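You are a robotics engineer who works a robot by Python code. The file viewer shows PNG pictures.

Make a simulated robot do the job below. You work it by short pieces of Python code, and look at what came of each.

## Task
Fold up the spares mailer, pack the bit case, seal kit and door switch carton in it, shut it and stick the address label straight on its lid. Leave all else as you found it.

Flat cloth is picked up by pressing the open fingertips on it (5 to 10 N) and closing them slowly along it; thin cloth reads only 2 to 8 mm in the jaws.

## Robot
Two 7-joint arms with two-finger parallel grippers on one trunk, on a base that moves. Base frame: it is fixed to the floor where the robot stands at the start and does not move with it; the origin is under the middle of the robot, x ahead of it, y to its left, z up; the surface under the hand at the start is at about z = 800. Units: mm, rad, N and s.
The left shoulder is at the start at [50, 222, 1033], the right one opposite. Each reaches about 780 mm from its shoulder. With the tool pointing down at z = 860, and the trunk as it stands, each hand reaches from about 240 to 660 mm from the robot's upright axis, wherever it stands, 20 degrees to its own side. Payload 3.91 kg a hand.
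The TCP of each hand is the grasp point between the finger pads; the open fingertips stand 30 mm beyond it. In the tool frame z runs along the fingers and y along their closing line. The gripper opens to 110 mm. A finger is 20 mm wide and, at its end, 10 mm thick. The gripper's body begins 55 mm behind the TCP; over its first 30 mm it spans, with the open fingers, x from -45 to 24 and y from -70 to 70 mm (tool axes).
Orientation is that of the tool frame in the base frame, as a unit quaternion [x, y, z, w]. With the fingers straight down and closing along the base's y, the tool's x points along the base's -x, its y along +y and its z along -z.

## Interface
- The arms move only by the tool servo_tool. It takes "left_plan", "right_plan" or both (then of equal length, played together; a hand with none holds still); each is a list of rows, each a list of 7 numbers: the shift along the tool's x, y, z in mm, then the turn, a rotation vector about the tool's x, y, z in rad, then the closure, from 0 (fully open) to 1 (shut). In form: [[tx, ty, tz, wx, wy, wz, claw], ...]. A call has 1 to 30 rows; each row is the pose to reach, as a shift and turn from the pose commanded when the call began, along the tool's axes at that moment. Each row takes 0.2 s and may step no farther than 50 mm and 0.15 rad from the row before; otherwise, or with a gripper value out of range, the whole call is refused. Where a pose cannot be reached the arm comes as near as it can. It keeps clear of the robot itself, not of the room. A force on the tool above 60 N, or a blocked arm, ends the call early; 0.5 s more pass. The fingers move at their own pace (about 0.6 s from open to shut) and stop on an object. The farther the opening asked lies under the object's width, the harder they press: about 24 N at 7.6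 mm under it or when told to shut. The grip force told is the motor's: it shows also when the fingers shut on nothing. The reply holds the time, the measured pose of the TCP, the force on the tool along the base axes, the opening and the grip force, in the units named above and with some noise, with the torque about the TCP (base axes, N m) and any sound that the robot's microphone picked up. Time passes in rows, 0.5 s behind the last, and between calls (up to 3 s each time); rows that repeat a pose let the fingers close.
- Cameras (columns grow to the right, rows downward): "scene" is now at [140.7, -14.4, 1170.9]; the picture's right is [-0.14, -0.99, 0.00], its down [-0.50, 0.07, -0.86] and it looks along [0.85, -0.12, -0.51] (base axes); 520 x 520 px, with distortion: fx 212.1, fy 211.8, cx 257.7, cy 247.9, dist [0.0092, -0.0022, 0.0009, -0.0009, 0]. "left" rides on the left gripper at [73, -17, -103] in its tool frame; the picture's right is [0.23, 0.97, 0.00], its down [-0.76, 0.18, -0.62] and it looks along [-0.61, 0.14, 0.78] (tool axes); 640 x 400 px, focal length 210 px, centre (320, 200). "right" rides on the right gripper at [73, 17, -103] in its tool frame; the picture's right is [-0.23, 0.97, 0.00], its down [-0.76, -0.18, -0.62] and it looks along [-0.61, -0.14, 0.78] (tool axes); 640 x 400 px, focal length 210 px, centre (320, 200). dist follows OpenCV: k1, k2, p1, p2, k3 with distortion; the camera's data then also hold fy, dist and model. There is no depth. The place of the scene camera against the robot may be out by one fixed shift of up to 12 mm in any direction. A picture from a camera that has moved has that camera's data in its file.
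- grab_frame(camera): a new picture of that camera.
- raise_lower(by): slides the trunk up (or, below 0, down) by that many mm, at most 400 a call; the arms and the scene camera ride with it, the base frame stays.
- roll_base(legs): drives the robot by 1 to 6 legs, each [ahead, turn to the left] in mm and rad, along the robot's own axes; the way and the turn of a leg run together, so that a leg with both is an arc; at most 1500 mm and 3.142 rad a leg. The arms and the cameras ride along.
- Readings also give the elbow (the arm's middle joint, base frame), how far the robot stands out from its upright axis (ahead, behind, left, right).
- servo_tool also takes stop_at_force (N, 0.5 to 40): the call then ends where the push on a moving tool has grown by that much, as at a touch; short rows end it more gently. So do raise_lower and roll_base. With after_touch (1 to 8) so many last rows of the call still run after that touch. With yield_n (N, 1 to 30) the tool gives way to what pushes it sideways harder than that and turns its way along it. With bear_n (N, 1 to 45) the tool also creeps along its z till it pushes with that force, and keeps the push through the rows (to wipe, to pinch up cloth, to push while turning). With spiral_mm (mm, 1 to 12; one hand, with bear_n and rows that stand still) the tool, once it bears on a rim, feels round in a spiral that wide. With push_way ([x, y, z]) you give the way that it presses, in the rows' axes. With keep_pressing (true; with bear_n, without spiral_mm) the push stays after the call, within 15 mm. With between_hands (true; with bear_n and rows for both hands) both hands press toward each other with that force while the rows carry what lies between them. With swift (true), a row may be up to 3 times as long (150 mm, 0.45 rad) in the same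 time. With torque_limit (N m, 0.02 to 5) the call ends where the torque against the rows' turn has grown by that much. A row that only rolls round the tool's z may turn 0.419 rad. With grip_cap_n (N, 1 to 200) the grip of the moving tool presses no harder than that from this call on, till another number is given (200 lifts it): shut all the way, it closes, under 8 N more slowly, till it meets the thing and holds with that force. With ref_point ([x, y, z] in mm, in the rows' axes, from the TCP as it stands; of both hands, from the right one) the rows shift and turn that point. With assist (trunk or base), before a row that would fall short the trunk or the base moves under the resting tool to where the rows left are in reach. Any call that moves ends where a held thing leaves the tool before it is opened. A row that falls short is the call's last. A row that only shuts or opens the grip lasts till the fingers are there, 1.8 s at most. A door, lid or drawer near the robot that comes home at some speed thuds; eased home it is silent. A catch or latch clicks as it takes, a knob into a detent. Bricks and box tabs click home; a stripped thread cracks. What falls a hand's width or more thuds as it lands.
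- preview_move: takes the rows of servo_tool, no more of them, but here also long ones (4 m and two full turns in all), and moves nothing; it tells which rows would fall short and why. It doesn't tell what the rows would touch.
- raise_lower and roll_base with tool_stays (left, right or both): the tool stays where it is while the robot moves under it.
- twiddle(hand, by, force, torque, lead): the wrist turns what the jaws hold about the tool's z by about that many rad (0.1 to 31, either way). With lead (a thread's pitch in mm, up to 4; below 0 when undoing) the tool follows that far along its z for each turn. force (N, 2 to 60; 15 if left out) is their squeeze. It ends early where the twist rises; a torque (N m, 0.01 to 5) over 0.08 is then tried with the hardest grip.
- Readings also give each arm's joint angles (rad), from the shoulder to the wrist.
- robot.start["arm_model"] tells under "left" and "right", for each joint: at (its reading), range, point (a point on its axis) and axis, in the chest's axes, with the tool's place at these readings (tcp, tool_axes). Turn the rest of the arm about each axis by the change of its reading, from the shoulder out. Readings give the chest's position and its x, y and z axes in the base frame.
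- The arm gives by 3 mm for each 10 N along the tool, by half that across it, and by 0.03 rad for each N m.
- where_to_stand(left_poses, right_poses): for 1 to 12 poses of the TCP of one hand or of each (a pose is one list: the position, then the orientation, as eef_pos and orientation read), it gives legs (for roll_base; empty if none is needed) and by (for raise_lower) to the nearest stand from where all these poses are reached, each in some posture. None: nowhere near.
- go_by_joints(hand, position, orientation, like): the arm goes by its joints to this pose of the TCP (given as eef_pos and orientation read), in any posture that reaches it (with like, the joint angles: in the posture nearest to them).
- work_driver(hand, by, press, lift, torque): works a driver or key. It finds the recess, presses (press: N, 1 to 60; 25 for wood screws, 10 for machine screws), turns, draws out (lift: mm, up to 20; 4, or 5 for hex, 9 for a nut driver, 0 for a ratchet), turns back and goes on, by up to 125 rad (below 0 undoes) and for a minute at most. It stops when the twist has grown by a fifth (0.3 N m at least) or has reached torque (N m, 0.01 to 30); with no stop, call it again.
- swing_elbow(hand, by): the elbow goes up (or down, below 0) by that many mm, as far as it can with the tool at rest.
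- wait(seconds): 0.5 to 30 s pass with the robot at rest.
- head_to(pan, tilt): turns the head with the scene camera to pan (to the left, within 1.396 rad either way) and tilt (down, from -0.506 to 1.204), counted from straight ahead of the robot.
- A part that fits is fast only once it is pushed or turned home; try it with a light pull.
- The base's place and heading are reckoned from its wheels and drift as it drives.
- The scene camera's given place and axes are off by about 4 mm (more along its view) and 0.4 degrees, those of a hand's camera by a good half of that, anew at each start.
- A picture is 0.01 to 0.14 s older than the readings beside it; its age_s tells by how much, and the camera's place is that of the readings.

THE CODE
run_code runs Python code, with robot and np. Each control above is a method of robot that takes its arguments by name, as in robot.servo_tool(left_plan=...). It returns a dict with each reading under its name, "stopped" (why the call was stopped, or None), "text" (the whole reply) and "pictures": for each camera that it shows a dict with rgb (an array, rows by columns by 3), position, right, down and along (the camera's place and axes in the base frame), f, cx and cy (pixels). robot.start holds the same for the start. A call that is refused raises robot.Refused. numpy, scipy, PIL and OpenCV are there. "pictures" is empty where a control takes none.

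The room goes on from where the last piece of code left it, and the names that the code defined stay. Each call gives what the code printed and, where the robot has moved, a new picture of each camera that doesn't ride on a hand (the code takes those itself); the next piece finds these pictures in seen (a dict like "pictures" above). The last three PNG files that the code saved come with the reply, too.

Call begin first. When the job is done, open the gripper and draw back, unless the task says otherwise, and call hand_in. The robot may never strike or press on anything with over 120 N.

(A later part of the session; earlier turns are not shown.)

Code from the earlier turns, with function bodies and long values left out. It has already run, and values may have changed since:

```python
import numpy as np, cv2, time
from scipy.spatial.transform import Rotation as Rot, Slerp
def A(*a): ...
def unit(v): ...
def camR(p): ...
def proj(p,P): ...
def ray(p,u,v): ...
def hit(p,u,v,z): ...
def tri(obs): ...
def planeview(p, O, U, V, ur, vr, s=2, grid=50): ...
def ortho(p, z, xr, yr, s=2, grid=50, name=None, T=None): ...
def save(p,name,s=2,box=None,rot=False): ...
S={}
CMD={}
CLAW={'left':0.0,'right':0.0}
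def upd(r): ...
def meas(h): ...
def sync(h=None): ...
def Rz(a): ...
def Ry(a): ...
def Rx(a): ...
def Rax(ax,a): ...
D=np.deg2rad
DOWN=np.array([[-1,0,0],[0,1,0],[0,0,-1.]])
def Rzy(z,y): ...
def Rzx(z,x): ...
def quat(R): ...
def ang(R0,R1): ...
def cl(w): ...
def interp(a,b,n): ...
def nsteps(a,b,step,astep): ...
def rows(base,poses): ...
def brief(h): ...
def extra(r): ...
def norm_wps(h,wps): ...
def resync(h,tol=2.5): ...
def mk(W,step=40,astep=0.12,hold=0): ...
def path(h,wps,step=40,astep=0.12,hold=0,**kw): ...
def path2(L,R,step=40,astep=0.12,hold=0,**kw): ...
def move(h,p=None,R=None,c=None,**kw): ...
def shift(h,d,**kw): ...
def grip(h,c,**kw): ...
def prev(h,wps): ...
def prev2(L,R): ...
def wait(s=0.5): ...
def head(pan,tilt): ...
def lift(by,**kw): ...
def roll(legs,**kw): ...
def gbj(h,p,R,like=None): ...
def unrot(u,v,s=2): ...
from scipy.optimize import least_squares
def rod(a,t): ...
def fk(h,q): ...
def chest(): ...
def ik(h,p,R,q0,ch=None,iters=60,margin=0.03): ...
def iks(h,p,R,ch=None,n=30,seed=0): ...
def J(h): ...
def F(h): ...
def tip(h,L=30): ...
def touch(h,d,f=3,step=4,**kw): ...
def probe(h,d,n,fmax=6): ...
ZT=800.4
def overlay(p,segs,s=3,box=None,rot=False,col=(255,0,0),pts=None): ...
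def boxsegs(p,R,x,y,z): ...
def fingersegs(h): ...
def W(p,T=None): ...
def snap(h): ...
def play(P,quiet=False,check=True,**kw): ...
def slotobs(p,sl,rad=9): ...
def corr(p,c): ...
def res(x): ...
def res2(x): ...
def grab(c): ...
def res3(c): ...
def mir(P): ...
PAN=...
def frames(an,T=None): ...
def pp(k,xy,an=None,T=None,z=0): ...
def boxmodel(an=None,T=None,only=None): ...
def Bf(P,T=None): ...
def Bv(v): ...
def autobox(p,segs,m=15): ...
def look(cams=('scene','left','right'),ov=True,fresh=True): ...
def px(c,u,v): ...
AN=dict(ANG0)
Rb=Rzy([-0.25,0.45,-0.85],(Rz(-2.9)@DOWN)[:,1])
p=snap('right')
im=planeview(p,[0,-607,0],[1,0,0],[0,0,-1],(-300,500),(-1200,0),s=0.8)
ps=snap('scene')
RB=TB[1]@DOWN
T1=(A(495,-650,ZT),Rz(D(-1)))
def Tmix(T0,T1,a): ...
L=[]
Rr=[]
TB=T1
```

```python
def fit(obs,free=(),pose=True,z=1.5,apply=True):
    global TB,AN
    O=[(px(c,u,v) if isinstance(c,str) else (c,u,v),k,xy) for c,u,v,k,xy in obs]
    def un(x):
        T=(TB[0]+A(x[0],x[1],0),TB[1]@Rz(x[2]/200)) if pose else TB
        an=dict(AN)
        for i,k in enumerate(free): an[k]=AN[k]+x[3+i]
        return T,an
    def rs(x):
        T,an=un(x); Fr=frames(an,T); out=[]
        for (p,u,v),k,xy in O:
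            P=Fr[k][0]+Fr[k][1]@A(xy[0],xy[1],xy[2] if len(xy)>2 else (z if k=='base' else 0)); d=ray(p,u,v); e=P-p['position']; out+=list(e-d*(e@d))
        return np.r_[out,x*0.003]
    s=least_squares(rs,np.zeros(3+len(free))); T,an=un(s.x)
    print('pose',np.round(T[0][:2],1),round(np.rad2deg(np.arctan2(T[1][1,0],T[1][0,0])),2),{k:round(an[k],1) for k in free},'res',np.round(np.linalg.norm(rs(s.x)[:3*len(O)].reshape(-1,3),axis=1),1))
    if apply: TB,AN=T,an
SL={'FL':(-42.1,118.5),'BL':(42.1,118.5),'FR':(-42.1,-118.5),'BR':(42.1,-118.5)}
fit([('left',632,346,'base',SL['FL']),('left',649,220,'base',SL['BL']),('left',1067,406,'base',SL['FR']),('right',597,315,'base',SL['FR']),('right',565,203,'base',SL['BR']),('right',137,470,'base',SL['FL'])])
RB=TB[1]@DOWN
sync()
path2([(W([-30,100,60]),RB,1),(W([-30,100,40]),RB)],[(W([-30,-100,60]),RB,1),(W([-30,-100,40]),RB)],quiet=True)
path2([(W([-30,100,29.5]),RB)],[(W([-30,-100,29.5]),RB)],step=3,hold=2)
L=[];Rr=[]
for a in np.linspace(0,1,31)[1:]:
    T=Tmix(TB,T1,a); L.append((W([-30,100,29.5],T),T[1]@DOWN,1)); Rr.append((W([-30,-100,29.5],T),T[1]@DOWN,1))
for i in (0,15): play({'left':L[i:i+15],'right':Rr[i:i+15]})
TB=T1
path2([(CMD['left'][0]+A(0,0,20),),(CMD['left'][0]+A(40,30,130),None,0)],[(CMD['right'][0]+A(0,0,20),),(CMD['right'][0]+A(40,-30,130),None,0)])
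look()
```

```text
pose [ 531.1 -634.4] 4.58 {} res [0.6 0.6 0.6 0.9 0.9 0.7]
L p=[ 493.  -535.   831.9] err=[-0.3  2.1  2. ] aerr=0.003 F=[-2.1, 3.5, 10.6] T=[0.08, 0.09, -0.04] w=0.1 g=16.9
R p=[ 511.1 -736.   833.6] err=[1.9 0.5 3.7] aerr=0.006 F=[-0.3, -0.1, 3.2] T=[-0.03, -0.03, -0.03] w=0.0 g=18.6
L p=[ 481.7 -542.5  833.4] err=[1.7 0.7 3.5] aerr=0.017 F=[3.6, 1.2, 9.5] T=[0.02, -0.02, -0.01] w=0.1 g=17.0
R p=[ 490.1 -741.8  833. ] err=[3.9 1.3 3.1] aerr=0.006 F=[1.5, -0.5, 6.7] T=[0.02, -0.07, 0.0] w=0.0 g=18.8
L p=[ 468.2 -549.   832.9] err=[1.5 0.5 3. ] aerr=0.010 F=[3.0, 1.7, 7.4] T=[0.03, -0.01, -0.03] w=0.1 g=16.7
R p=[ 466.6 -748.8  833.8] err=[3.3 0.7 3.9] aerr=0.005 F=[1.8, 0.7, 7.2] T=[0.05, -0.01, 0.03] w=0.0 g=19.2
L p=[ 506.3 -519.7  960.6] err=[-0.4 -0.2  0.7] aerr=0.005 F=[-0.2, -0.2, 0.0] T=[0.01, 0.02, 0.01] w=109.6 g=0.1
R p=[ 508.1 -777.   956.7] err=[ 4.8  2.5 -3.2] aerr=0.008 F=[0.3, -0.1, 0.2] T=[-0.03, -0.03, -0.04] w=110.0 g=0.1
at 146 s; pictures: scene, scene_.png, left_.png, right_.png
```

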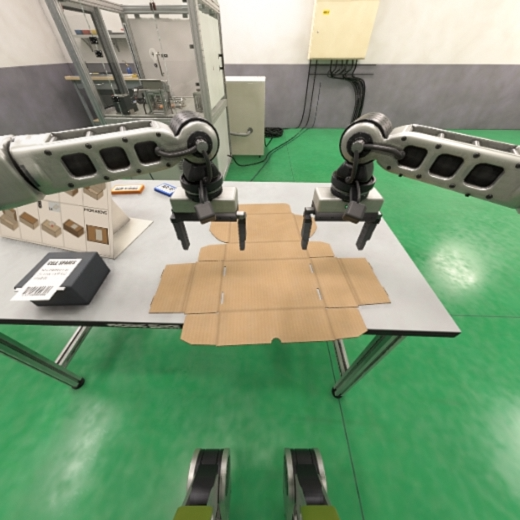

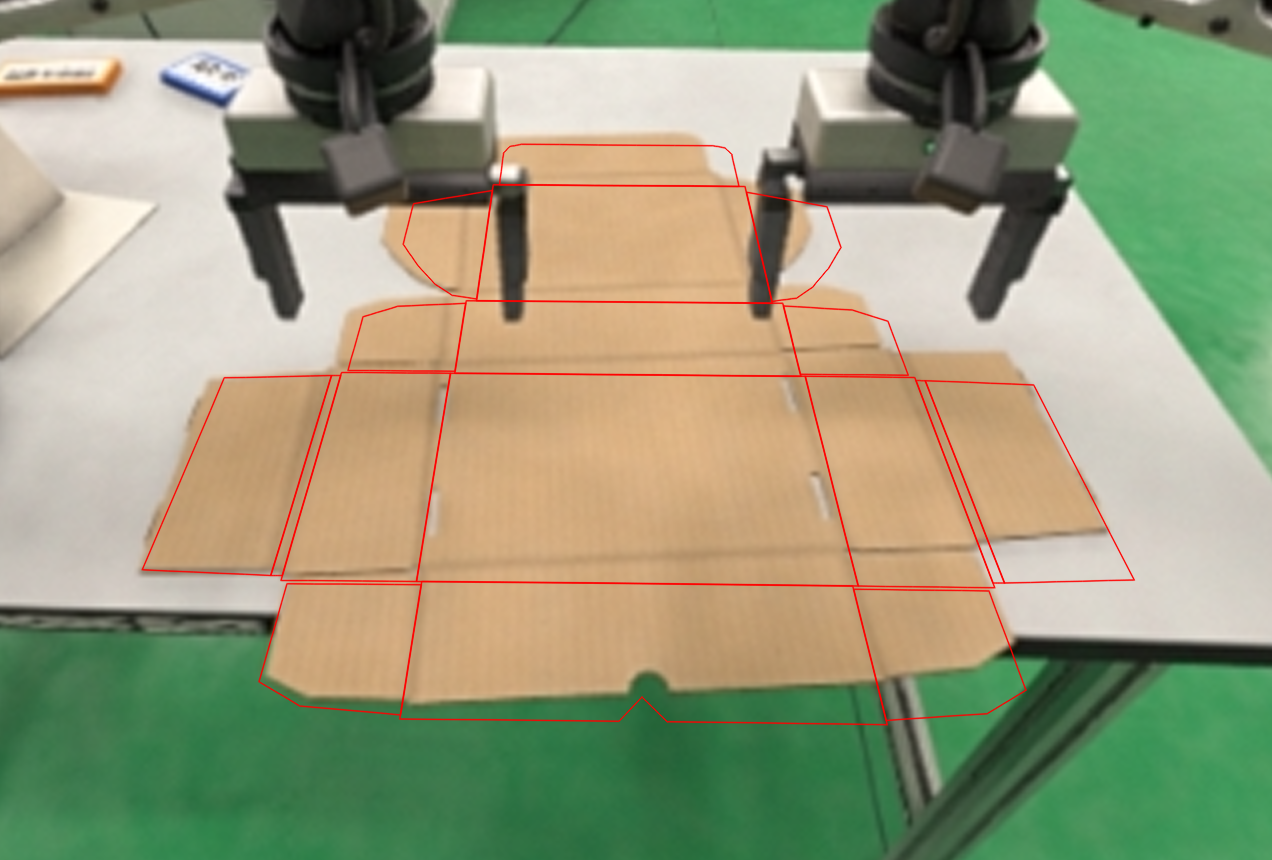

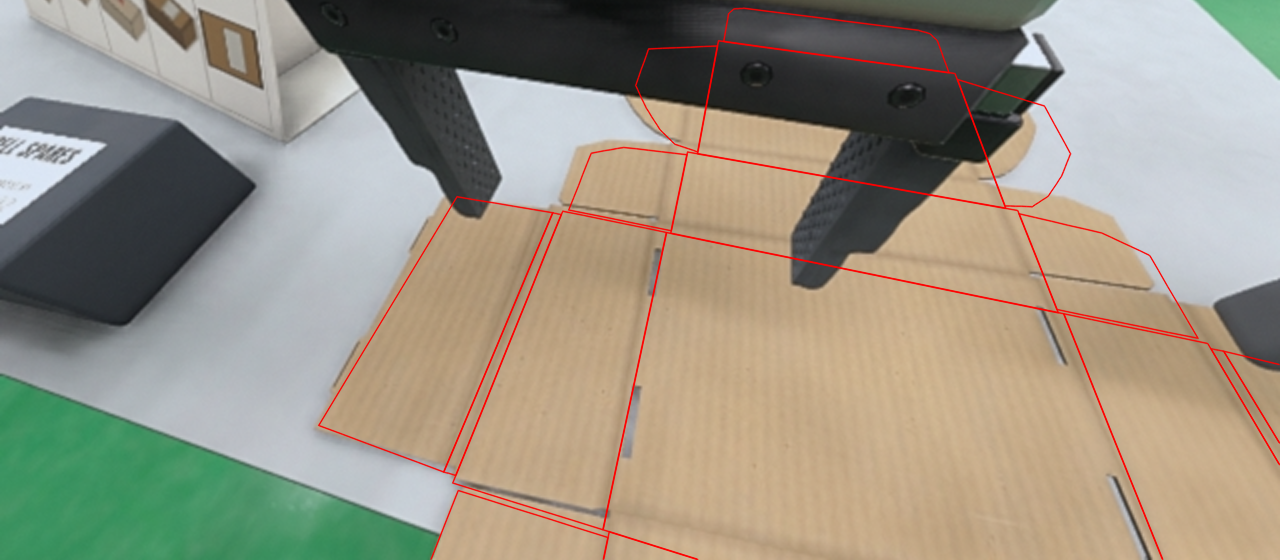

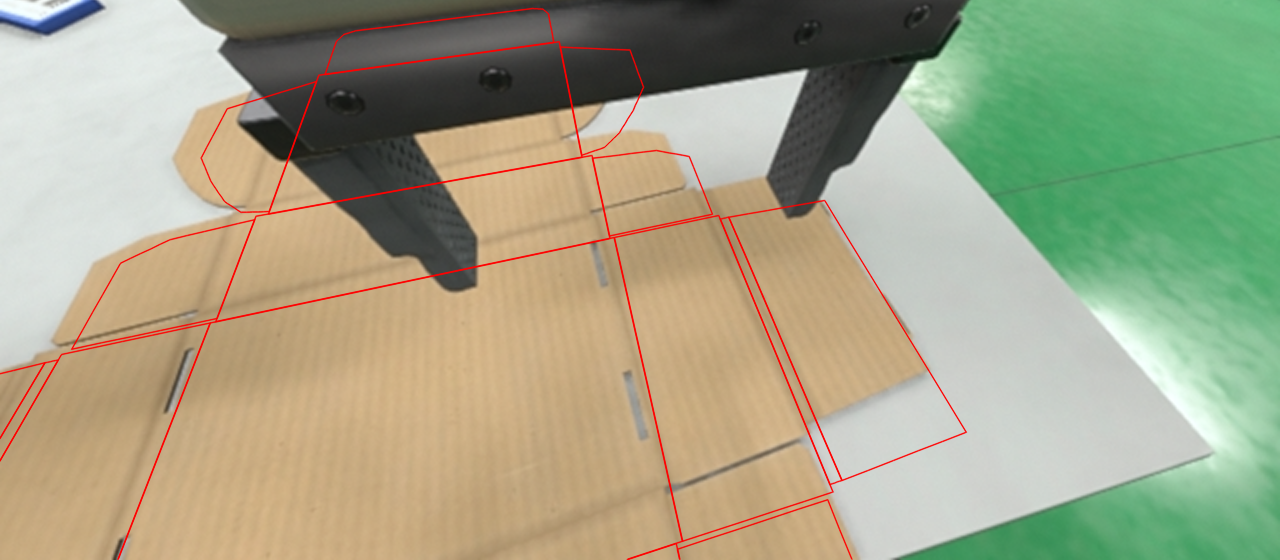

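```python
fit([('left',632,421,'base',SL['FL']),('left',655,271,'base',SL['BL']),('left',1053,337,'base',SL['BR']),('right',635,405,'base',SL['FR']),('right',599,265,'base',SL['BR']),('right',179,380,'base',SL['BL'])])
LIB5=r'''
def handboxes(h,w):
    s=-1 if h=='left' else 1; a=w/2
    return {'tip+':((-10,10),(a,a+10),(5,30)),'tip-':((-10,10),(-a-10,-a),(5,30)),'fin+':((-10,10),(a,a+16),(-55,5)),'fin-':((-10,10),(-a-16,-a),(-55,5)),
     'body':((-45,24),(-72,72),(-105,-55)),'flange':((-38,38),(-38,38),(-150,-105)),'wrist':((-45,45),(-45,45),(-235,-150)),
     'cam':((58,104),(s*19-22,s*19+22),(-138,-88)),'brk':((35,80),(s*12-10,s*12+10),(-155,-120))}
_sp={}
def boxpts(b,d=7):
    if b not in _sp:
        g=[np.linspace(l,u,max(2,int(np.ceil((u-l)/d))+1)) for l,u in b]; P=np.stack(np.meshgrid(*g,indexing='ij'),-1).reshape(-1,3)
        lo=A([x[0] for x in b]); hi=A([x[1] for x in b]); _sp[b]=P[((np.abs(P-lo)<1e-6)|(np.abs(P-hi)<1e-6)).any(1)]
    return _sp[b]
def sdbox(P,b):
    lo=A([x[0] for x in b]); hi=A([x[1] for x in b]); q=np.abs(P-(lo+hi)/2)-(hi-lo)/2
    return np.linalg.norm(np.maximum(q,0),axis=1)+np.minimum(q.max(1),0)
def _panpts(poly,d=4):
    P=np.array(poly,np.float32); lo=P.min(0); hi=P.max(0); out=[]
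    for a,b in zip(P,np.roll(P,-1,0)): out+=list(np.linspace(a,b,int(np.linalg.norm(b-a)/2)+2))
    for x in np.arange(lo[0],hi[0],d):
        for y in np.arange(lo[1],hi[1],d):
            if cv2.pointPolygonTest(P,(float(x),float(y)),False)>0: out.append((x,y))
    return np.c_[np.array(out),np.zeros(len(out))]
PPTS={k:_panpts(v[3]) for k,v in PAN.items()}
def wid(c): return 110*(1-c)
def clear_box(h,p,R,c,an=None,skip=(),thr=8,T=None):
    Fr=frames(an or AN,T); hb=handboxes(h,round(wid(c))); out={}
    for k in PAN:
        if k in skip: continue
        P=((PPTS[k]@Fr[k][1].T+Fr[k][0])-p)@R
        for n,b in hb.items():
            d=sdbox(P,b).min()-1.5
            if d<thr: out[k+':'+n]=round(float(d),1)
    for n,b in hb.items():
        z=(boxpts(b)@R.T+p)[:,2].min()-ZT
        if z<thr: out['table:'+n]=round(float(z),1)
    return out
def clear_hands(l,r):
    bl=handboxes('left',round(wid(l[2]))); br=handboxes('right',round(wid(r[2]))); best=(1e9,None)
    for n,b in bl.items():
        P=((boxpts(b,10)@l[1].T+l[0])-r[0])@r[1]
        for m,c in br.items():
            d=sdbox(P,c).min()
            if d<best[0]: best=(round(float(d),1),n+'/'+m)
    return best
def cur(h): return (CMD[h][0],CMD[h][1],CLAW[h])
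def BR(z,y=None,x=None):
    return TB[1]@(Rzy(z,y) if y is not None else Rzx(z,x))
def at(R,pt,off=(0,0,30)):
    # TCP so that tool point off lies at B-frame point pt
    return W(pt)-R@A(off)
def settle(h,p=None,R=None,n=2,tol=0.8):
    p=CMD[h][0].copy() if p is None else A(p); R=CMD[h][1].copy() if R is None else R
    for i in range(n):
        mp,mR=meas(h)
        if np.linalg.norm(mp-p)<tol and ang(mR,R)<0.008: break
        sync(h); play({h:[(p,R,CLAW[h])]*2},quiet=True,check=False)
    CMD[h]=(p,R)
def bb(h,off=(0,0,30)):
    p,R=meas(h); return f"{h[0].upper()} ptB={np.round(Bf(p+R@A(off)),1)} FB={np.round(F(h)@TB[1],1)} w={S[h+'_width']}"
def trace(h,poses,off=(0,0,30),fmax=15,reps=2,other=True):
    o='left' if h=='right' else 'right'
    for p,R,c in poses:
        n=nsteps(cur(h),(p,R,c),30,0.12)
        r=play({h:interp(cur(h),(p,R,c),n)+[(p,R,c)]*reps},quiet=True,check=False)
        ex=extra(r); print(bb(h,off),('| o '+str(np.round(F(o)@TB[1],1))) if other else '',ex[:150] if ex and 'mean' not in ex else '')
        if r['stopped'] or np.linalg.norm(F(h))>fmax: print('trace stop'); return False
    return True
def press(h,fz,maxd=8):
    for i in range(5):
        wait(0.5); e=fz-F(h)[2]
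        if abs(e)<2: break
        p,R=CMD[h]; play({h:[(p-A(0,0,float(np.clip(e/3.0,-maxd,maxd))),R,CLAW[h])]*2},quiet=True,check=False)
    print(bb(h))
'''
open('lib5.py','w').write(LIB5); exec(LIB5)
RL=BR([0,0,-1],[0,1,0]); holdL=(at(RL,[40,45,3]),RL,0)
Rr=BR([0.5,0,-0.866],[0,1,0])
for pt,th in [([-165,-80,-15],0),([-135,-80,-5],20),([-100,-80,30],60),([-35,-80,45],135)]:
    an=dict(AN,front=th); q=(at(Rr,pt),Rr,1); print(pt,clear_box('right',*q,an),clear_hands(holdL,q),clear_box('left',*holdL,an))
print(Bf([390,-730,ZT]))
```

```text
pose [ 508.3 -645. ] 2.19 {} res [0.2 0.7 0.8 0.4 0.5 1.4]
[-165, -80, -15] {'front:tip+': 5.4, 'front:tip-': 5.4, 'table:tip+': -20.0, 'table:tip-': -20.0, 'table:fin+': 1.7, 'table:fin-': 1.7} (112.5, 'cam/body') {'base:tip+': 0.0, 'base:tip-': 0.0, 'table:tip+': 3.0, 'table:tip-': 3.0}
[-135, -80, -5] {'front:tip+': -0.1, 'front:tip-': -0.1, 'front:fin+': -8.8, 'front:fin-': -8.8, 'table:tip+': -10.0, 'table:tip-': -10.0} (81.2, 'cam/body') {'base:tip+': 0.0, 'base:tip-': 0.0, 'table:tip+': 3.0, 'table:tip-': 3.0}
[-100, -80, 30] {'front:tip+': -5.0, 'front:tip-': -6.0, 'front:fin+': -8.4, 'front:fin-': -8.4} (41.6, 'cam/body') {'base:tip+': 0.0, 'base:tip-': 0.0, 'table:tip+': 3.0, 'table:tip-': 3.0}
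[-35, -80, 45] {'front:tip+': -3.7, 'front:tip-': -3.7} (12.0, 'cam/body') {'base:tip+': 0.0, 'base:tip-': 0.0, 'table:tip+': 3.0, 'table:tip-': 3.0}
[-121.455  -80.467    0.   ]
at 146 s; pictures: none, as the robot has not moved
```

```python
sync()
path('left',[(holdL[0]+A(0,0,60),RL,0),(holdL[0]+A(0,0,6),RL,0)],quiet=True); settle('left')
move('left',holdL[0]-A(0,0,3),step=3,quiet=True); press('left',14)
tl=D(35); Rr=BR([np.sin(tl),0,-np.cos(tl)],[0,1,0]); OC=(-10,0,30)
def Cfront(th,y=-80):
    t=D(th); hp=A(-80,y,1.5); u=A(-np.cos(t),0,np.sin(t)); nrm=A(-np.sin(t),0,-np.cos(t))
    if th<55: return hp+75*u+1.5*nrm+12*A(np.sin(tl),0,-np.cos(tl))
    return hp+63*u+1.5*nrm
path('right',[(at(Rr,[-175,-80,60],OC),Rr,1),(at(Rr,[-168,-80,-15],OC),Rr,1),(at(Rr,Cfront(-4),OC),Rr,1)]); settle('right')
trace('right',[(at(Rr,Cfront(th),OC),Rr,1) for th in (0,4,8,15,25,35,45)],OC,reps=3)
AN['front']=45; look()
```

```text
L ptB=[41.4 44.1  3.2] FB=[-2.3  4.9 14.3] w=109.6
Traceback (most recent call last):
  File "code30", line 10, in <module>
    path('right',[(at(Rr,[-175,-80,60],OC),Rr,1),(at(Rr,[-168,-80,-15],OC),Rr,1),(at(Rr,Cfront(-4),OC),Rr,1)]); settle('right')
    ~~~~^^^^^^^^^^^^^^^^^^^^^^^^^^^^^^^^^^^^^^^^^^^^^^^^^^^^^^^^^^^^^^^^^^^^^^^^^^^^^^^^^^^^^^^^^^^^^^^^^^^^^^
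  File "code22", line 11, in play
    if 'every row is in reach' not in r['text'] or 'short' in r['text']: raise RuntimeError('PREVIEW: '+r['text'])
                                                                         ^^^^^^^^^^^^^^^^^^^^^^^^^^^^^^^^^^^^^^^^^
RuntimeError: PREVIEW: right hand would fall short: row 5, 6, 7 (row 5: joint 4 at its end (1 is at the shoulder); short by 13.0 mm and 0.035 rad; another posture of the arm reaches the last pose; with assist the robot looks for a place from which the rows are in reach)
at 152 s; pictures: scene
```

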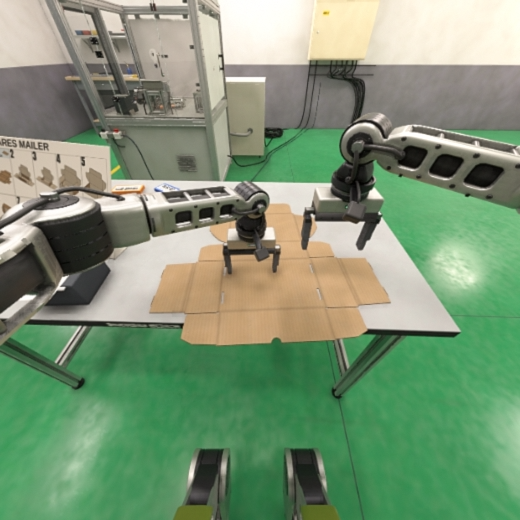

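```python
tl=D(28); Rr=BR([np.sin(tl),0,-np.cos(tl)],[0,1,0])
def Cfront(th,y=-80):
    t=D(th); hp=A(-80,y,1.5); u=A(-np.cos(t),0,np.sin(t)); nrm=A(-np.sin(t),0,-np.cos(t))
    if th<62: return hp+75*u+1.5*nrm+12*A(np.sin(tl),0,-np.cos(tl))
    return hp+63*u+1.5*nrm
path('right',[(at(Rr,[-165,-80,25],OC),Rr,1),(at(Rr,[-160,-80,-15],OC),Rr,1),(at(Rr,Cfront(-4),OC),Rr,1)]); settle('right')
trace('right',[(at(Rr,Cfront(th),OC),Rr,1) for th in (0,4,8,15,25,35,45)],OC,reps=3)
AN['front']=45; look()
```

```text
Traceback (most recent call last):
  File "code31", line 7, in <module>
    path('right',[(at(Rr,[-165,-80,25],OC),Rr,1),(at(Rr,[-160,-80,-15],OC),Rr,1),(at(Rr,Cfront(-4),OC),Rr,1)]); settle('right')
    ~~~~^^^^^^^^^^^^^^^^^^^^^^^^^^^^^^^^^^^^^^^^^^^^^^^^^^^^^^^^^^^^^^^^^^^^^^^^^^^^^^^^^^^^^^^^^^^^^^^^^^^^^^
  File "code22", line 11, in play
    if 'every row is in reach' not in r['text'] or 'short' in r['text']: raise RuntimeError('PREVIEW: '+r['text'])
                                                                         ^^^^^^^^^^^^^^^^^^^^^^^^^^^^^^^^^^^^^^^^^
RuntimeError: PREVIEW: right hand would fall short: row 6 (row 6: joint 4 at its end (1 is at the shoulder); short by 5.0 mm and 0.017 rad; another posture of the arm reaches the last pose; with assist the robot looks for a place from which the rows are in reach)
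at 152 s; pictures: scene
```

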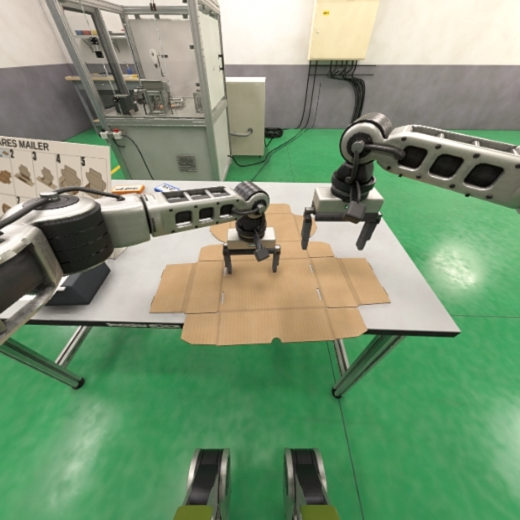

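```python
move('left',holdL[0]+A(0,0,15),quiet=True)
lift(60,tool_stays='both')
move('left',holdL[0]+A(0,0,6),RL,quiet=True); settle('left')
move('left',holdL[0]-A(0,0,3),step=3,quiet=True); press('left',14)
path('right',[(at(Rr,[-165,-80,25],OC),Rr,1),(at(Rr,[-160,-80,-15],OC),Rr,1),(at(Rr,Cfront(-4),OC),Rr,1)]); settle('right')
trace('right',[(at(Rr,Cfront(th),OC),Rr,1) for th in (0,4,8,15,25,35,45)],OC,reps=3)
AN['front']=45; look()
```

```text
None [33.1, -609.3, 1197.0]
L ptB=[40.4 44.6  2.7] FB=[-1.2  1.5 12.9] w=109.8
R p=[ 339.5 -733.1  806.4] err=[ 0.  -1.6  0. ] aerr=0.008 F=[-0.1, 1.2, 0.5] T=[0.0, -0.01, 0.03] w=0.0 g=18.5
R ptB=[-149.6  -79.   -10.2] FB=[-0.9  0.2 -0.7] w=0.0 | o [-1.5  2.3 12. ] 
R ptB=[-150.2  -78.3   -4.4] FB=[-1.8  0.5 -1.1] w=0.0 | o [ 0.3  1.6 12. ] 
R ptB=[-150.5  -78.1   -0.1] FB=[-1.5 -0.  -2.7] w=0.0 | o [ 2.6  1.9 10.1] 
R ptB=[-149.6  -78.5    9.9] FB=[-2.3 -1.4 -3.2] w=0.0 | o [ 2.4  0.1 11.6] 
R ptB=[-145.1  -80.5   20.4] FB=[-5.  -2.1 -2.1] w=0.0 | o [ 3.7 -0.  12.2] 
R ptB=[-139.   -80.1   33.9] FB=[-5.4 -1.5 -1.7] w=0.0 | o [ 4.6  0.  13.6] 
R ptB=[-133.2  -80.4   43. ] FB=[-5.1 -1.4 -1.3] w=0.0 | o [ 3.8 -1.1 10.8]
at 168 s; pictures: scene, scene_.png, left_.png, right_.png
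```

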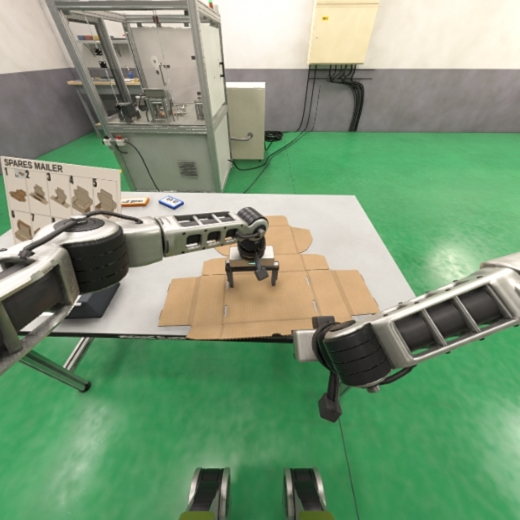

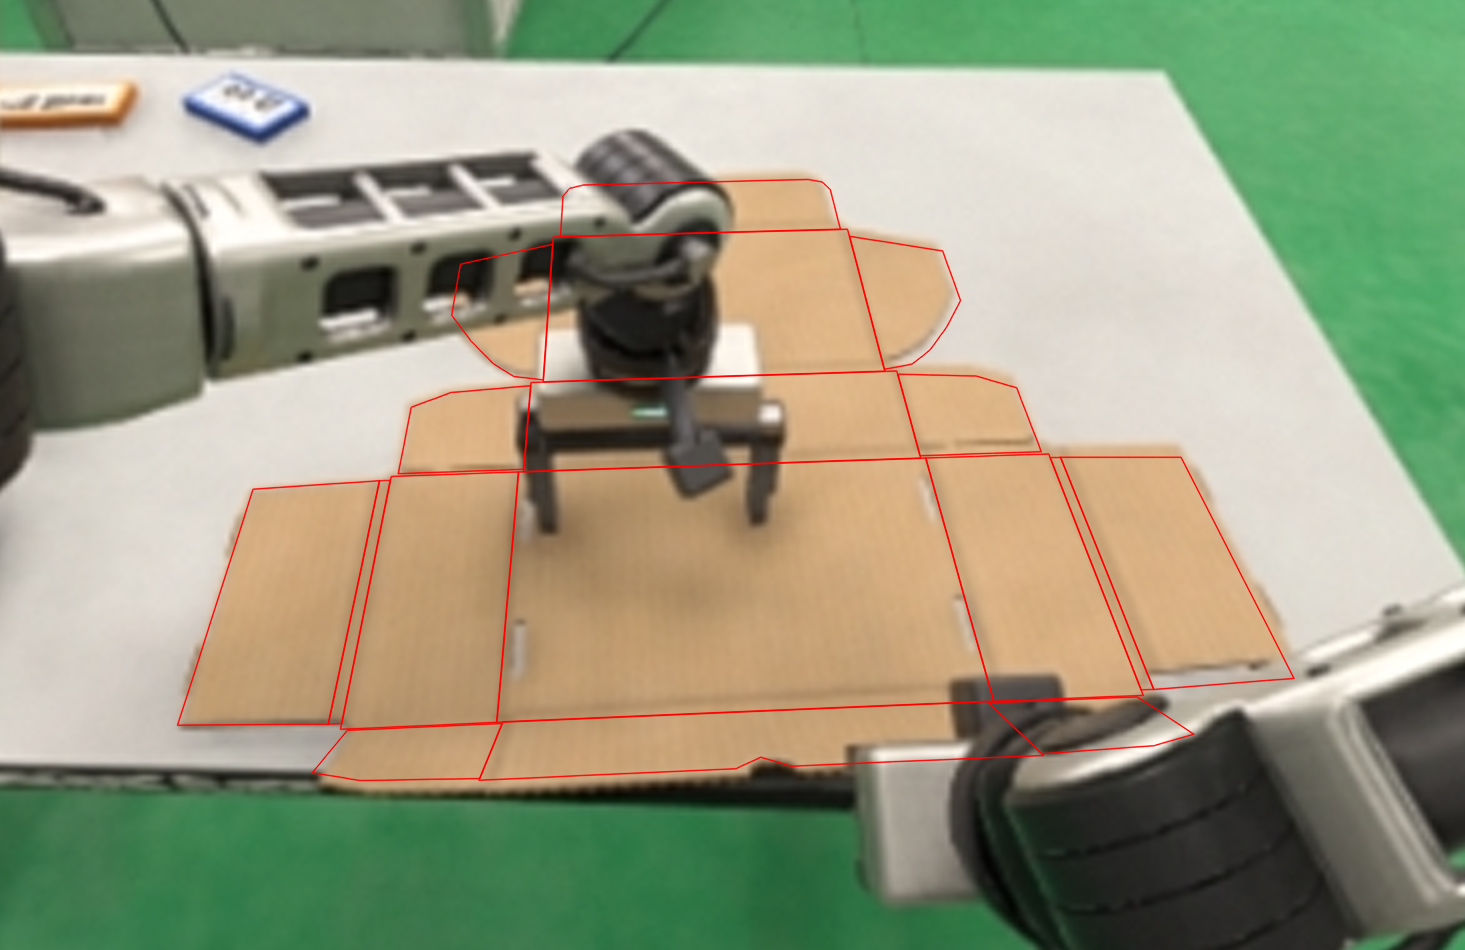

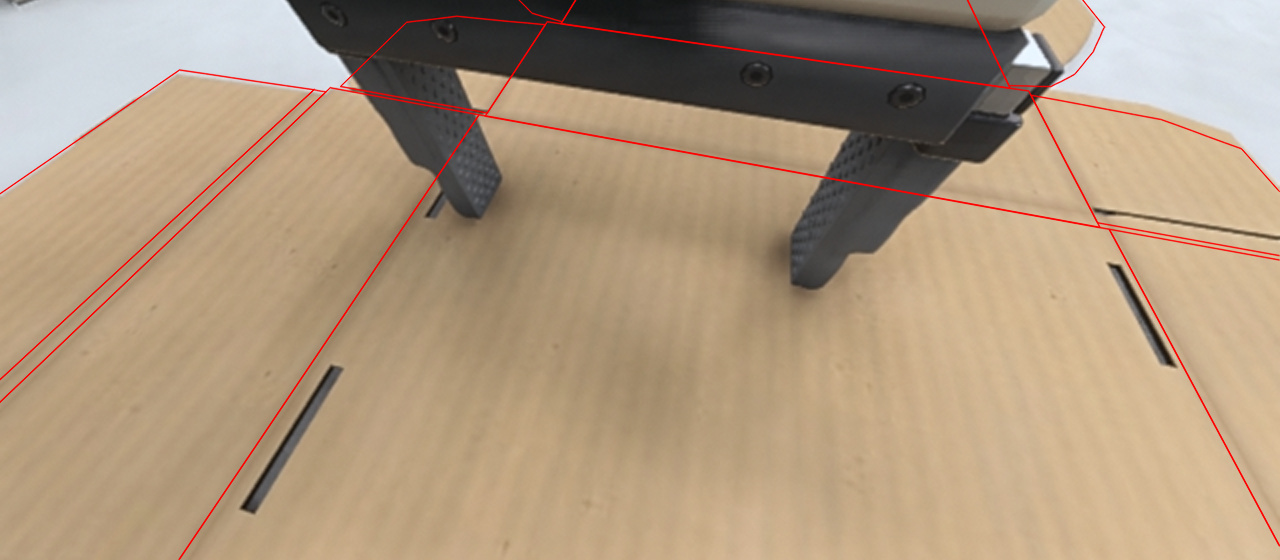

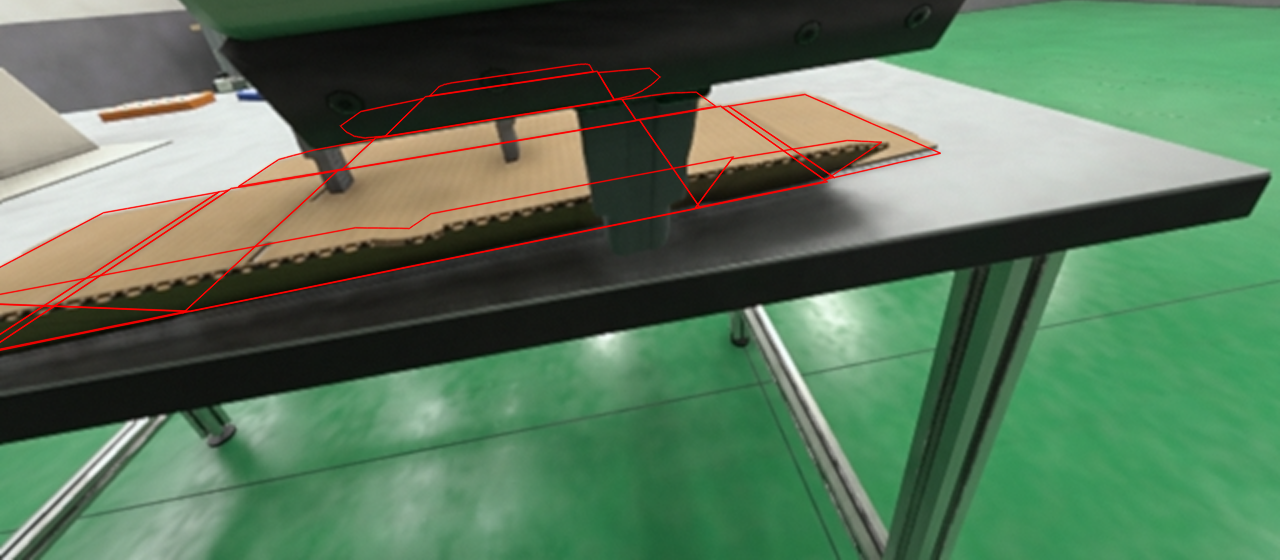

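```python
press('left',22)
trace('right',[(at(Rr,Cfront(th)+A(2,0,0),OC),Rr,1) for th in (55,65,80,95,110,120)],OC,reps=3)
AN['front']=120; look(('scene','right'))
import shutil; shutil.copy('right_.png','r1.png')
trace('right',[(at(Rr,Cfront(th)+A(2,0,0),OC),Rr,1) for th in (112,104,96,88,80,70)],OC,reps=3)
move('right',at(Rr,[-150,-90,90],OC),quiet=True)
AN['front']=90; look(('scene','right'))
```

```text
L ptB=[41.  43.6  2.4] FB=[ 0.   3.8 23.7] w=109.8
R ptB=[-120.6  -79.    51.7] FB=[-3.8 -0.3 -1.3] w=0.0 | o [-1.3  2.1 23.3] 
R ptB=[-108.3  -78.2   59. ] FB=[-4.2 -0.7 -0.6] w=0.0 | o [-0.4  2.5 22.7] 
R ptB=[-93.5 -78.3  66. ] FB=[-4.1  0.5  0.2] w=0.0 | o [-0.2  3.5 22.3] 
R ptB=[-76.5 -77.1  68.1] FB=[-3.4 -1.   1.3] w=0.0 | o [-0.7  2.9 21.7] 
R ptB=[-61.4 -77.4  63.5] FB=[-3.3 -0.4  0.3] w=0.0 | o [-0.8  2.8 22.9] 
R ptB=[-50.9 -76.3  60.4] FB=[-3.7 -0.5  1.7] w=0.0 | o [-0.2  3.2 21.5] 
R ptB=[-57.5 -77.4  62. ] FB=[-2.  -0.5  0.5] w=0.0 | o [-1.3  2.4 22.9] 
R ptB=[-67.  -80.1  64.8] FB=[-1.7 -0.7  0.3] w=0.0 | o [ 0.   3.1 22.6] 
R ptB=[-74.9 -79.3  65.3] FB=[-1.8  0.6 -0.4] w=0.0 | o [-0.3  2.9 22. ] 
R ptB=[-82.7 -77.6  64.7] FB=[-0.6 -0.2  0. ] w=0.0 | o [-0.4  2.7 23.2] 
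R ptB=[-90.9 -79.7  62.2] FB=[-1.1 -0.2  0.3] w=0.0 | o [-0.8  3.2 22.2] 
R ptB=[-100.5  -78.2   61.2] FB=[ 0.1  0.3 -0.2] w=0.0 | o [-1.5  3.8 23. ]
at 184 s; pictures: scene, r1.png, scene_.png, right_.png
```

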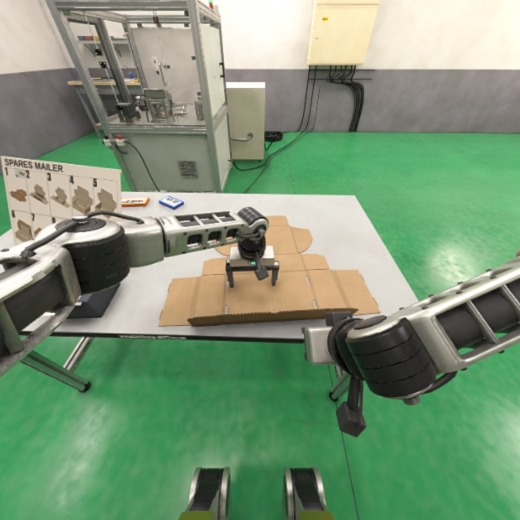

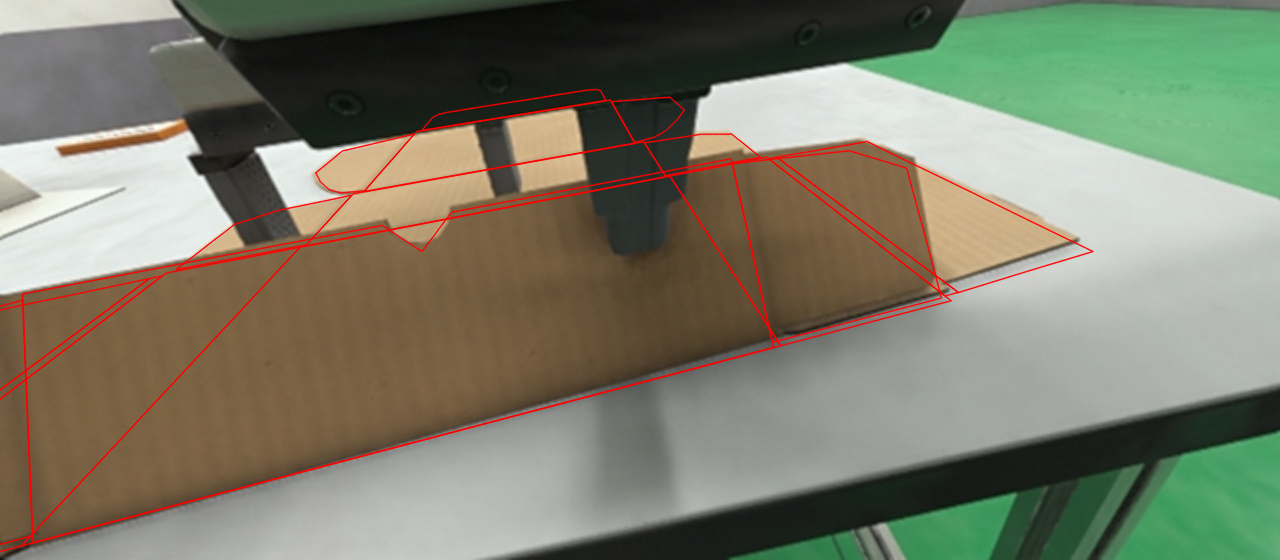

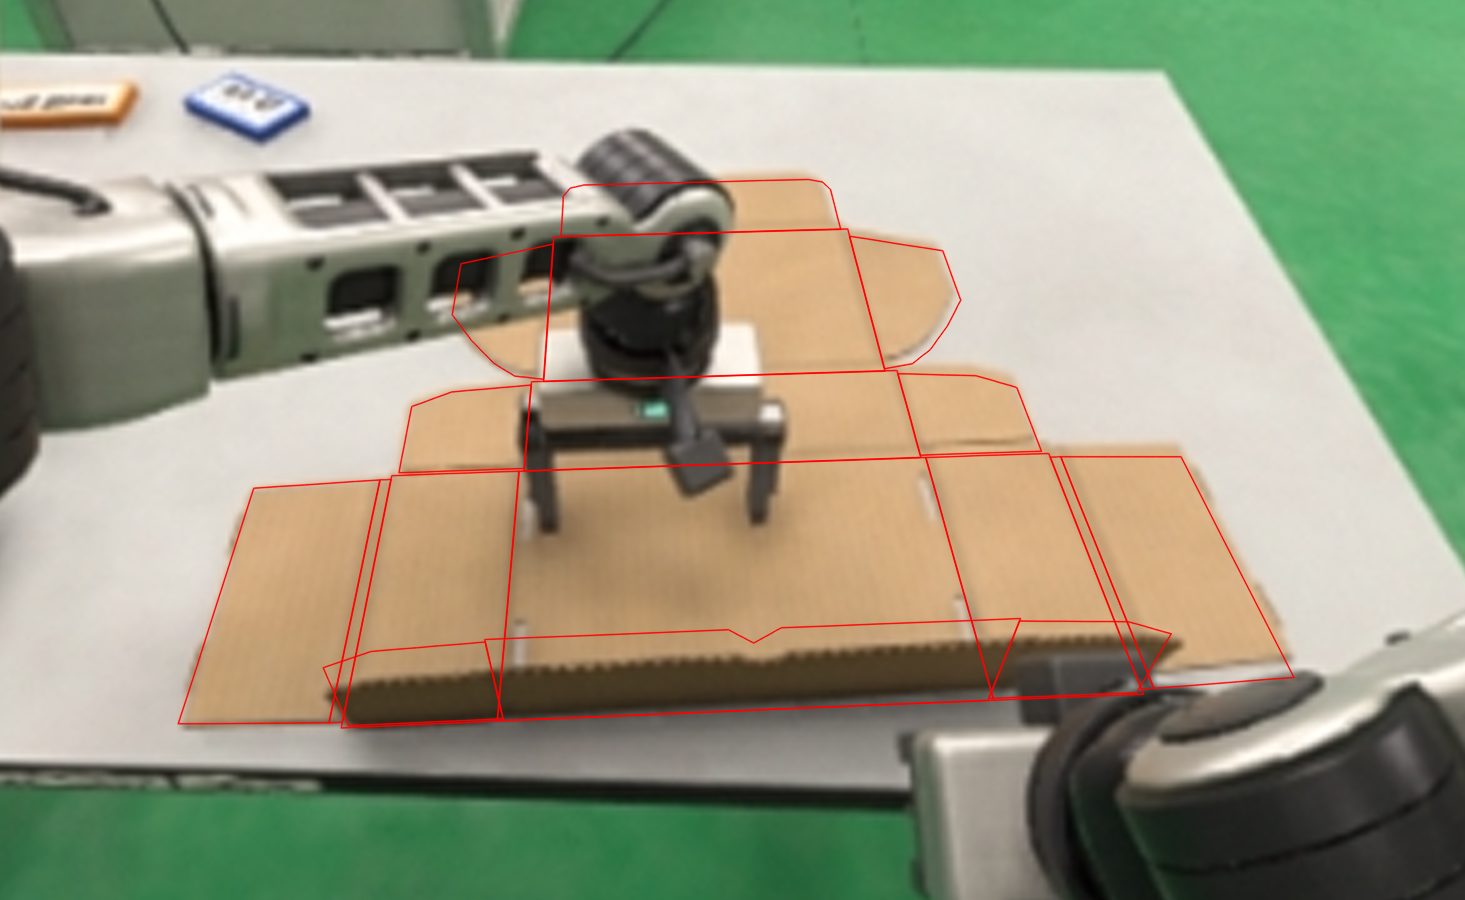

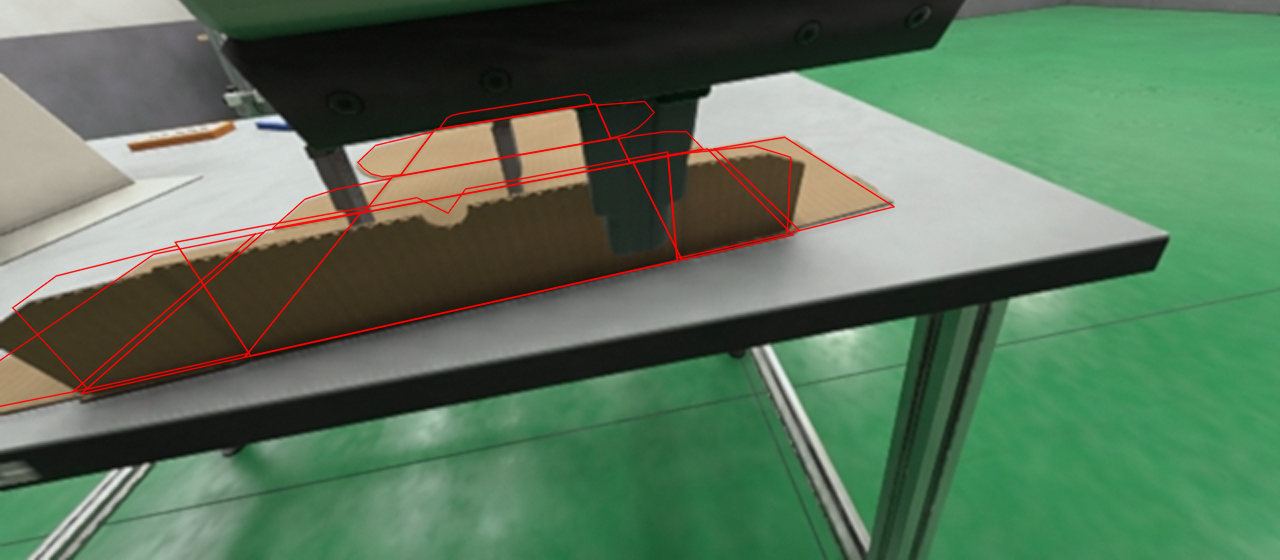

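```python
fit([('scene',519,645,'base',SL['FL']),('scene',926,497,'base',SL['BR']),('scene',181,725,'innerL',(-74,281.5)),('scene',1180,446,'innerR',(74,-281.5)),('right',803,162,'earFR',(-137,-197)),('right',418,215,'front',(-155,12)),('right',467,207,'front',(-155,-12)),('right',33,303,'earFL',(-149,173)),('scene',326,692,'earFL',(-137,197))],['front'])
```

```text
pose [ 512.4 -646.7] 2.97 {'front': np.float64(75.4)} res [0.3 2.  1.5 1.8 1.1 0.6 1.2 1.5 1.5]
at 184 s; pictures: none, as the robot has not moved
```

```python
q=(at(Rr,Cfront(140,-92),OC),Rr,1); print(clear_hands(cur('left'),q),clear_box('right',*q,dict(AN,front=140)))
path('right',[(at(Rr,Cfront(65,-92),OC),Rr,1)],quiet=True)
trace('right',[(at(Rr,Cfront(th,-92),OC),Rr,1) for th in (75,85,95,105,115,125,132,138)],OC,reps=4)
wait(2); print(bb('right',OC))
trace('right',[(at(Rr,Cfront(th,-92),OC),Rr,1) for th in (130,120,110,100,90,80)],OC,reps=4)
move('right',at(Rr,[-150,-90,90],OC),quiet=True)
AN['front']=90; look(('scene','right'))
```

```text
(26.3, 'cam/body') {'front:tip+': -0.1, 'front:tip-': 0.0}
R ptB=[-99.1 -90.4  64.4] FB=[-0.3 -0.3 -0.7] w=0.0 | o [-0.5  3.5 23.2] 
R ptB=[-89.1 -92.3  66. ] FB=[-0.8  0.7 -0.9] w=0.0 | o [-0.7  2.6 21.8] 
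R ptB=[-77.6 -91.2  67.8] FB=[-1.3  0.7 -0.2] w=0.0 | o [-1.5  2.9 22.6] 
R ptB=[-67.  -91.3  64. ] FB=[-1.8  0.2  0.2] w=0.0 | o [-0.1  3.  22.6] 
R ptB=[-57.8 -91.4  60.2] FB=[-1.8  0.1  1.1] w=0.0 | o [-0.9  3.5 22.7] 
R ptB=[-47.4 -89.9  54.7] FB=[-3.5 -2.5  2.6] w=0.0 | o [ 0.1  3.1 21.3] 
R ptB=[-41.8 -90.1  50.2] FB=[-2.6 -1.4  3.8] w=0.0 | o [ 0.5  3.7 22.1] 
R ptB=[-37.  -90.7  48. ] FB=[-3.2 -0.6  3.9] w=0.0 | o [ 0.8  3.3 21.8] 
R ptB=[-36.8 -90.7  47.9] FB=[-2.1 -1.7  4.6] w=0.0
R ptB=[-42.1 -90.6  52.5] FB=[-1.1 -1.3  1.3] w=0.0 | o [-0.3  3.7 22.4] 
R ptB=[-52.1 -90.   57.9] FB=[-1.  -1.1  0.7] w=0.0 | o [-0.7  4.5 22. ] 
R ptB=[-61.4 -89.   63. ] FB=[-1.4 -0.4  0.2] w=0.0 | o [-0.2  3.  22. ] 
R ptB=[-71.5 -90.8  67.1] FB=[ 0.7  0.7 -0.2] w=0.0 | o [-0.   3.3 22.7] 
R ptB=[-83.1 -92.5  66.9] FB=[ 0.5  0.1 -0.3] w=0.0 | o [-0.8  2.6 22.6] 
R ptB=[-92.4 -92.9  64.8] FB=[ 0.3 -0.8  0.2] w=0.0 | o [-0.9  3.5 22.5]
at 203 s; pictures: scene, scene_.png, right_.png
```

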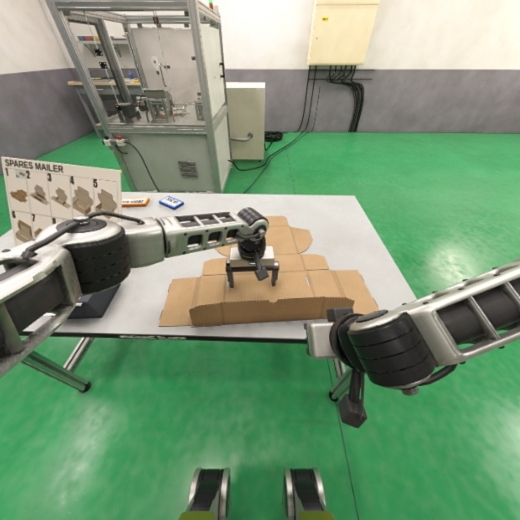

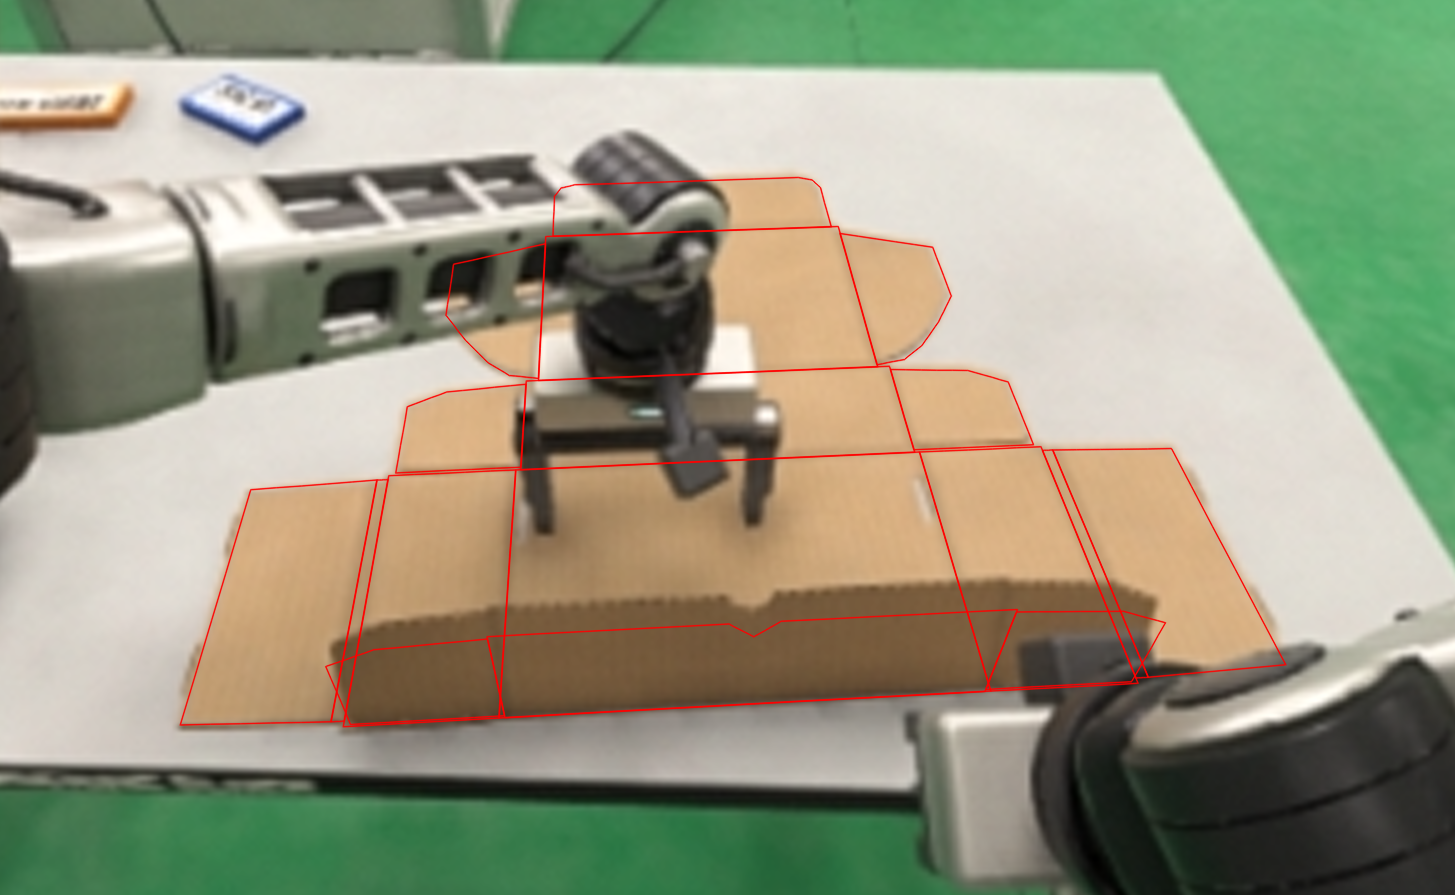

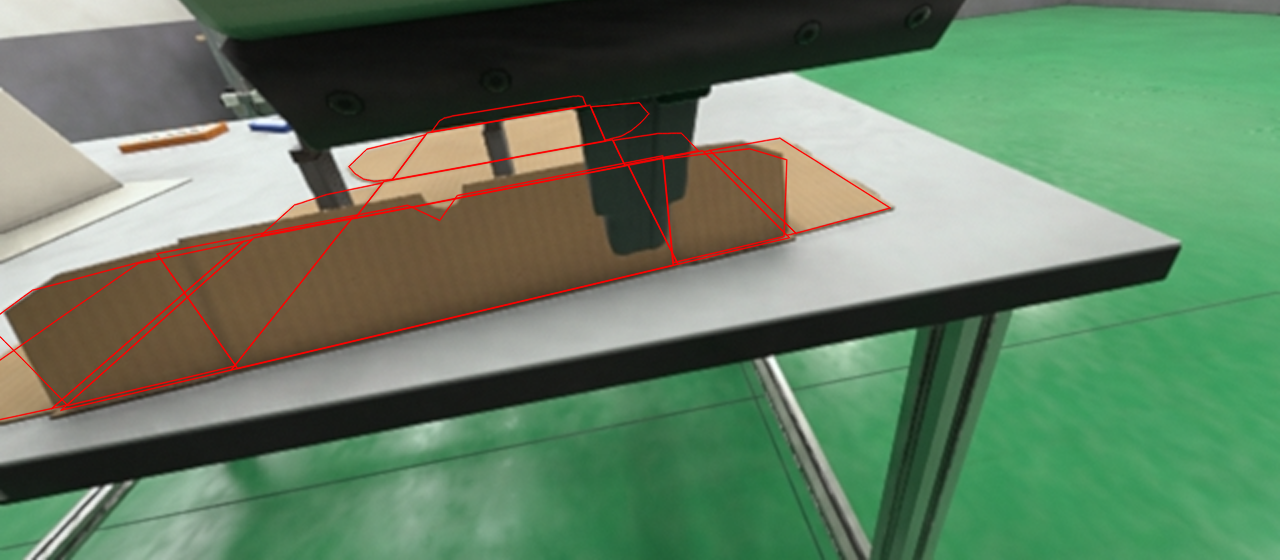

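```python
fit([('right',782,153,'earFR',(-137,-197)),('right',421,196,'front',(-155,12)),('right',463,186,'front',(-155,-12)),('right',179,240,'front',(-155,121.5)),('scene',331,645,'earFL',(-137,197)),('scene',1157,598,'earFR',(-137,-197))],['front'],pose=False)
shift('left',[0,0,20],quiet=True)
path2([([520,-560,1000],DOWN,0),([450,-480,1020],DOWN,0)],[([380,-760,1000],DOWN,0),([450,-820,1020],DOWN,0)])
roll([[150,0]])
lift(-50)
print(S['stands out'])
head(-0.08,0.85)
look()
```

```text
pose [ 512.4 -646.7] 2.97 {'front': np.float64(101.1)} res [3.2 2.8 0.6 1.2 0.5 2.8]
L p=[ 448.4 -480.5 1018.4] err=[-1.6 -0.5 -1.6] aerr=0.010 F=[-0.6, 0.2, 0.1] T=[0.0, 0.02, 0.0] w=109.9 g=0.0
R p=[ 449.9 -817.4 1021.7] err=[-0.1  2.6  1.7] aerr=0.003 F=[0.6, -0.7, 0.4] T=[-0.02, 0.02, 0.01] w=109.6 g=0.0
 None [184.7, -611.0, 0.002]
 None [182.8, -611.8, 1149.1]
[465.0, 293.0, 451.0, 505.0]
at 212 s; pictures: scene, scene_.png, left_.png, right_.png
```

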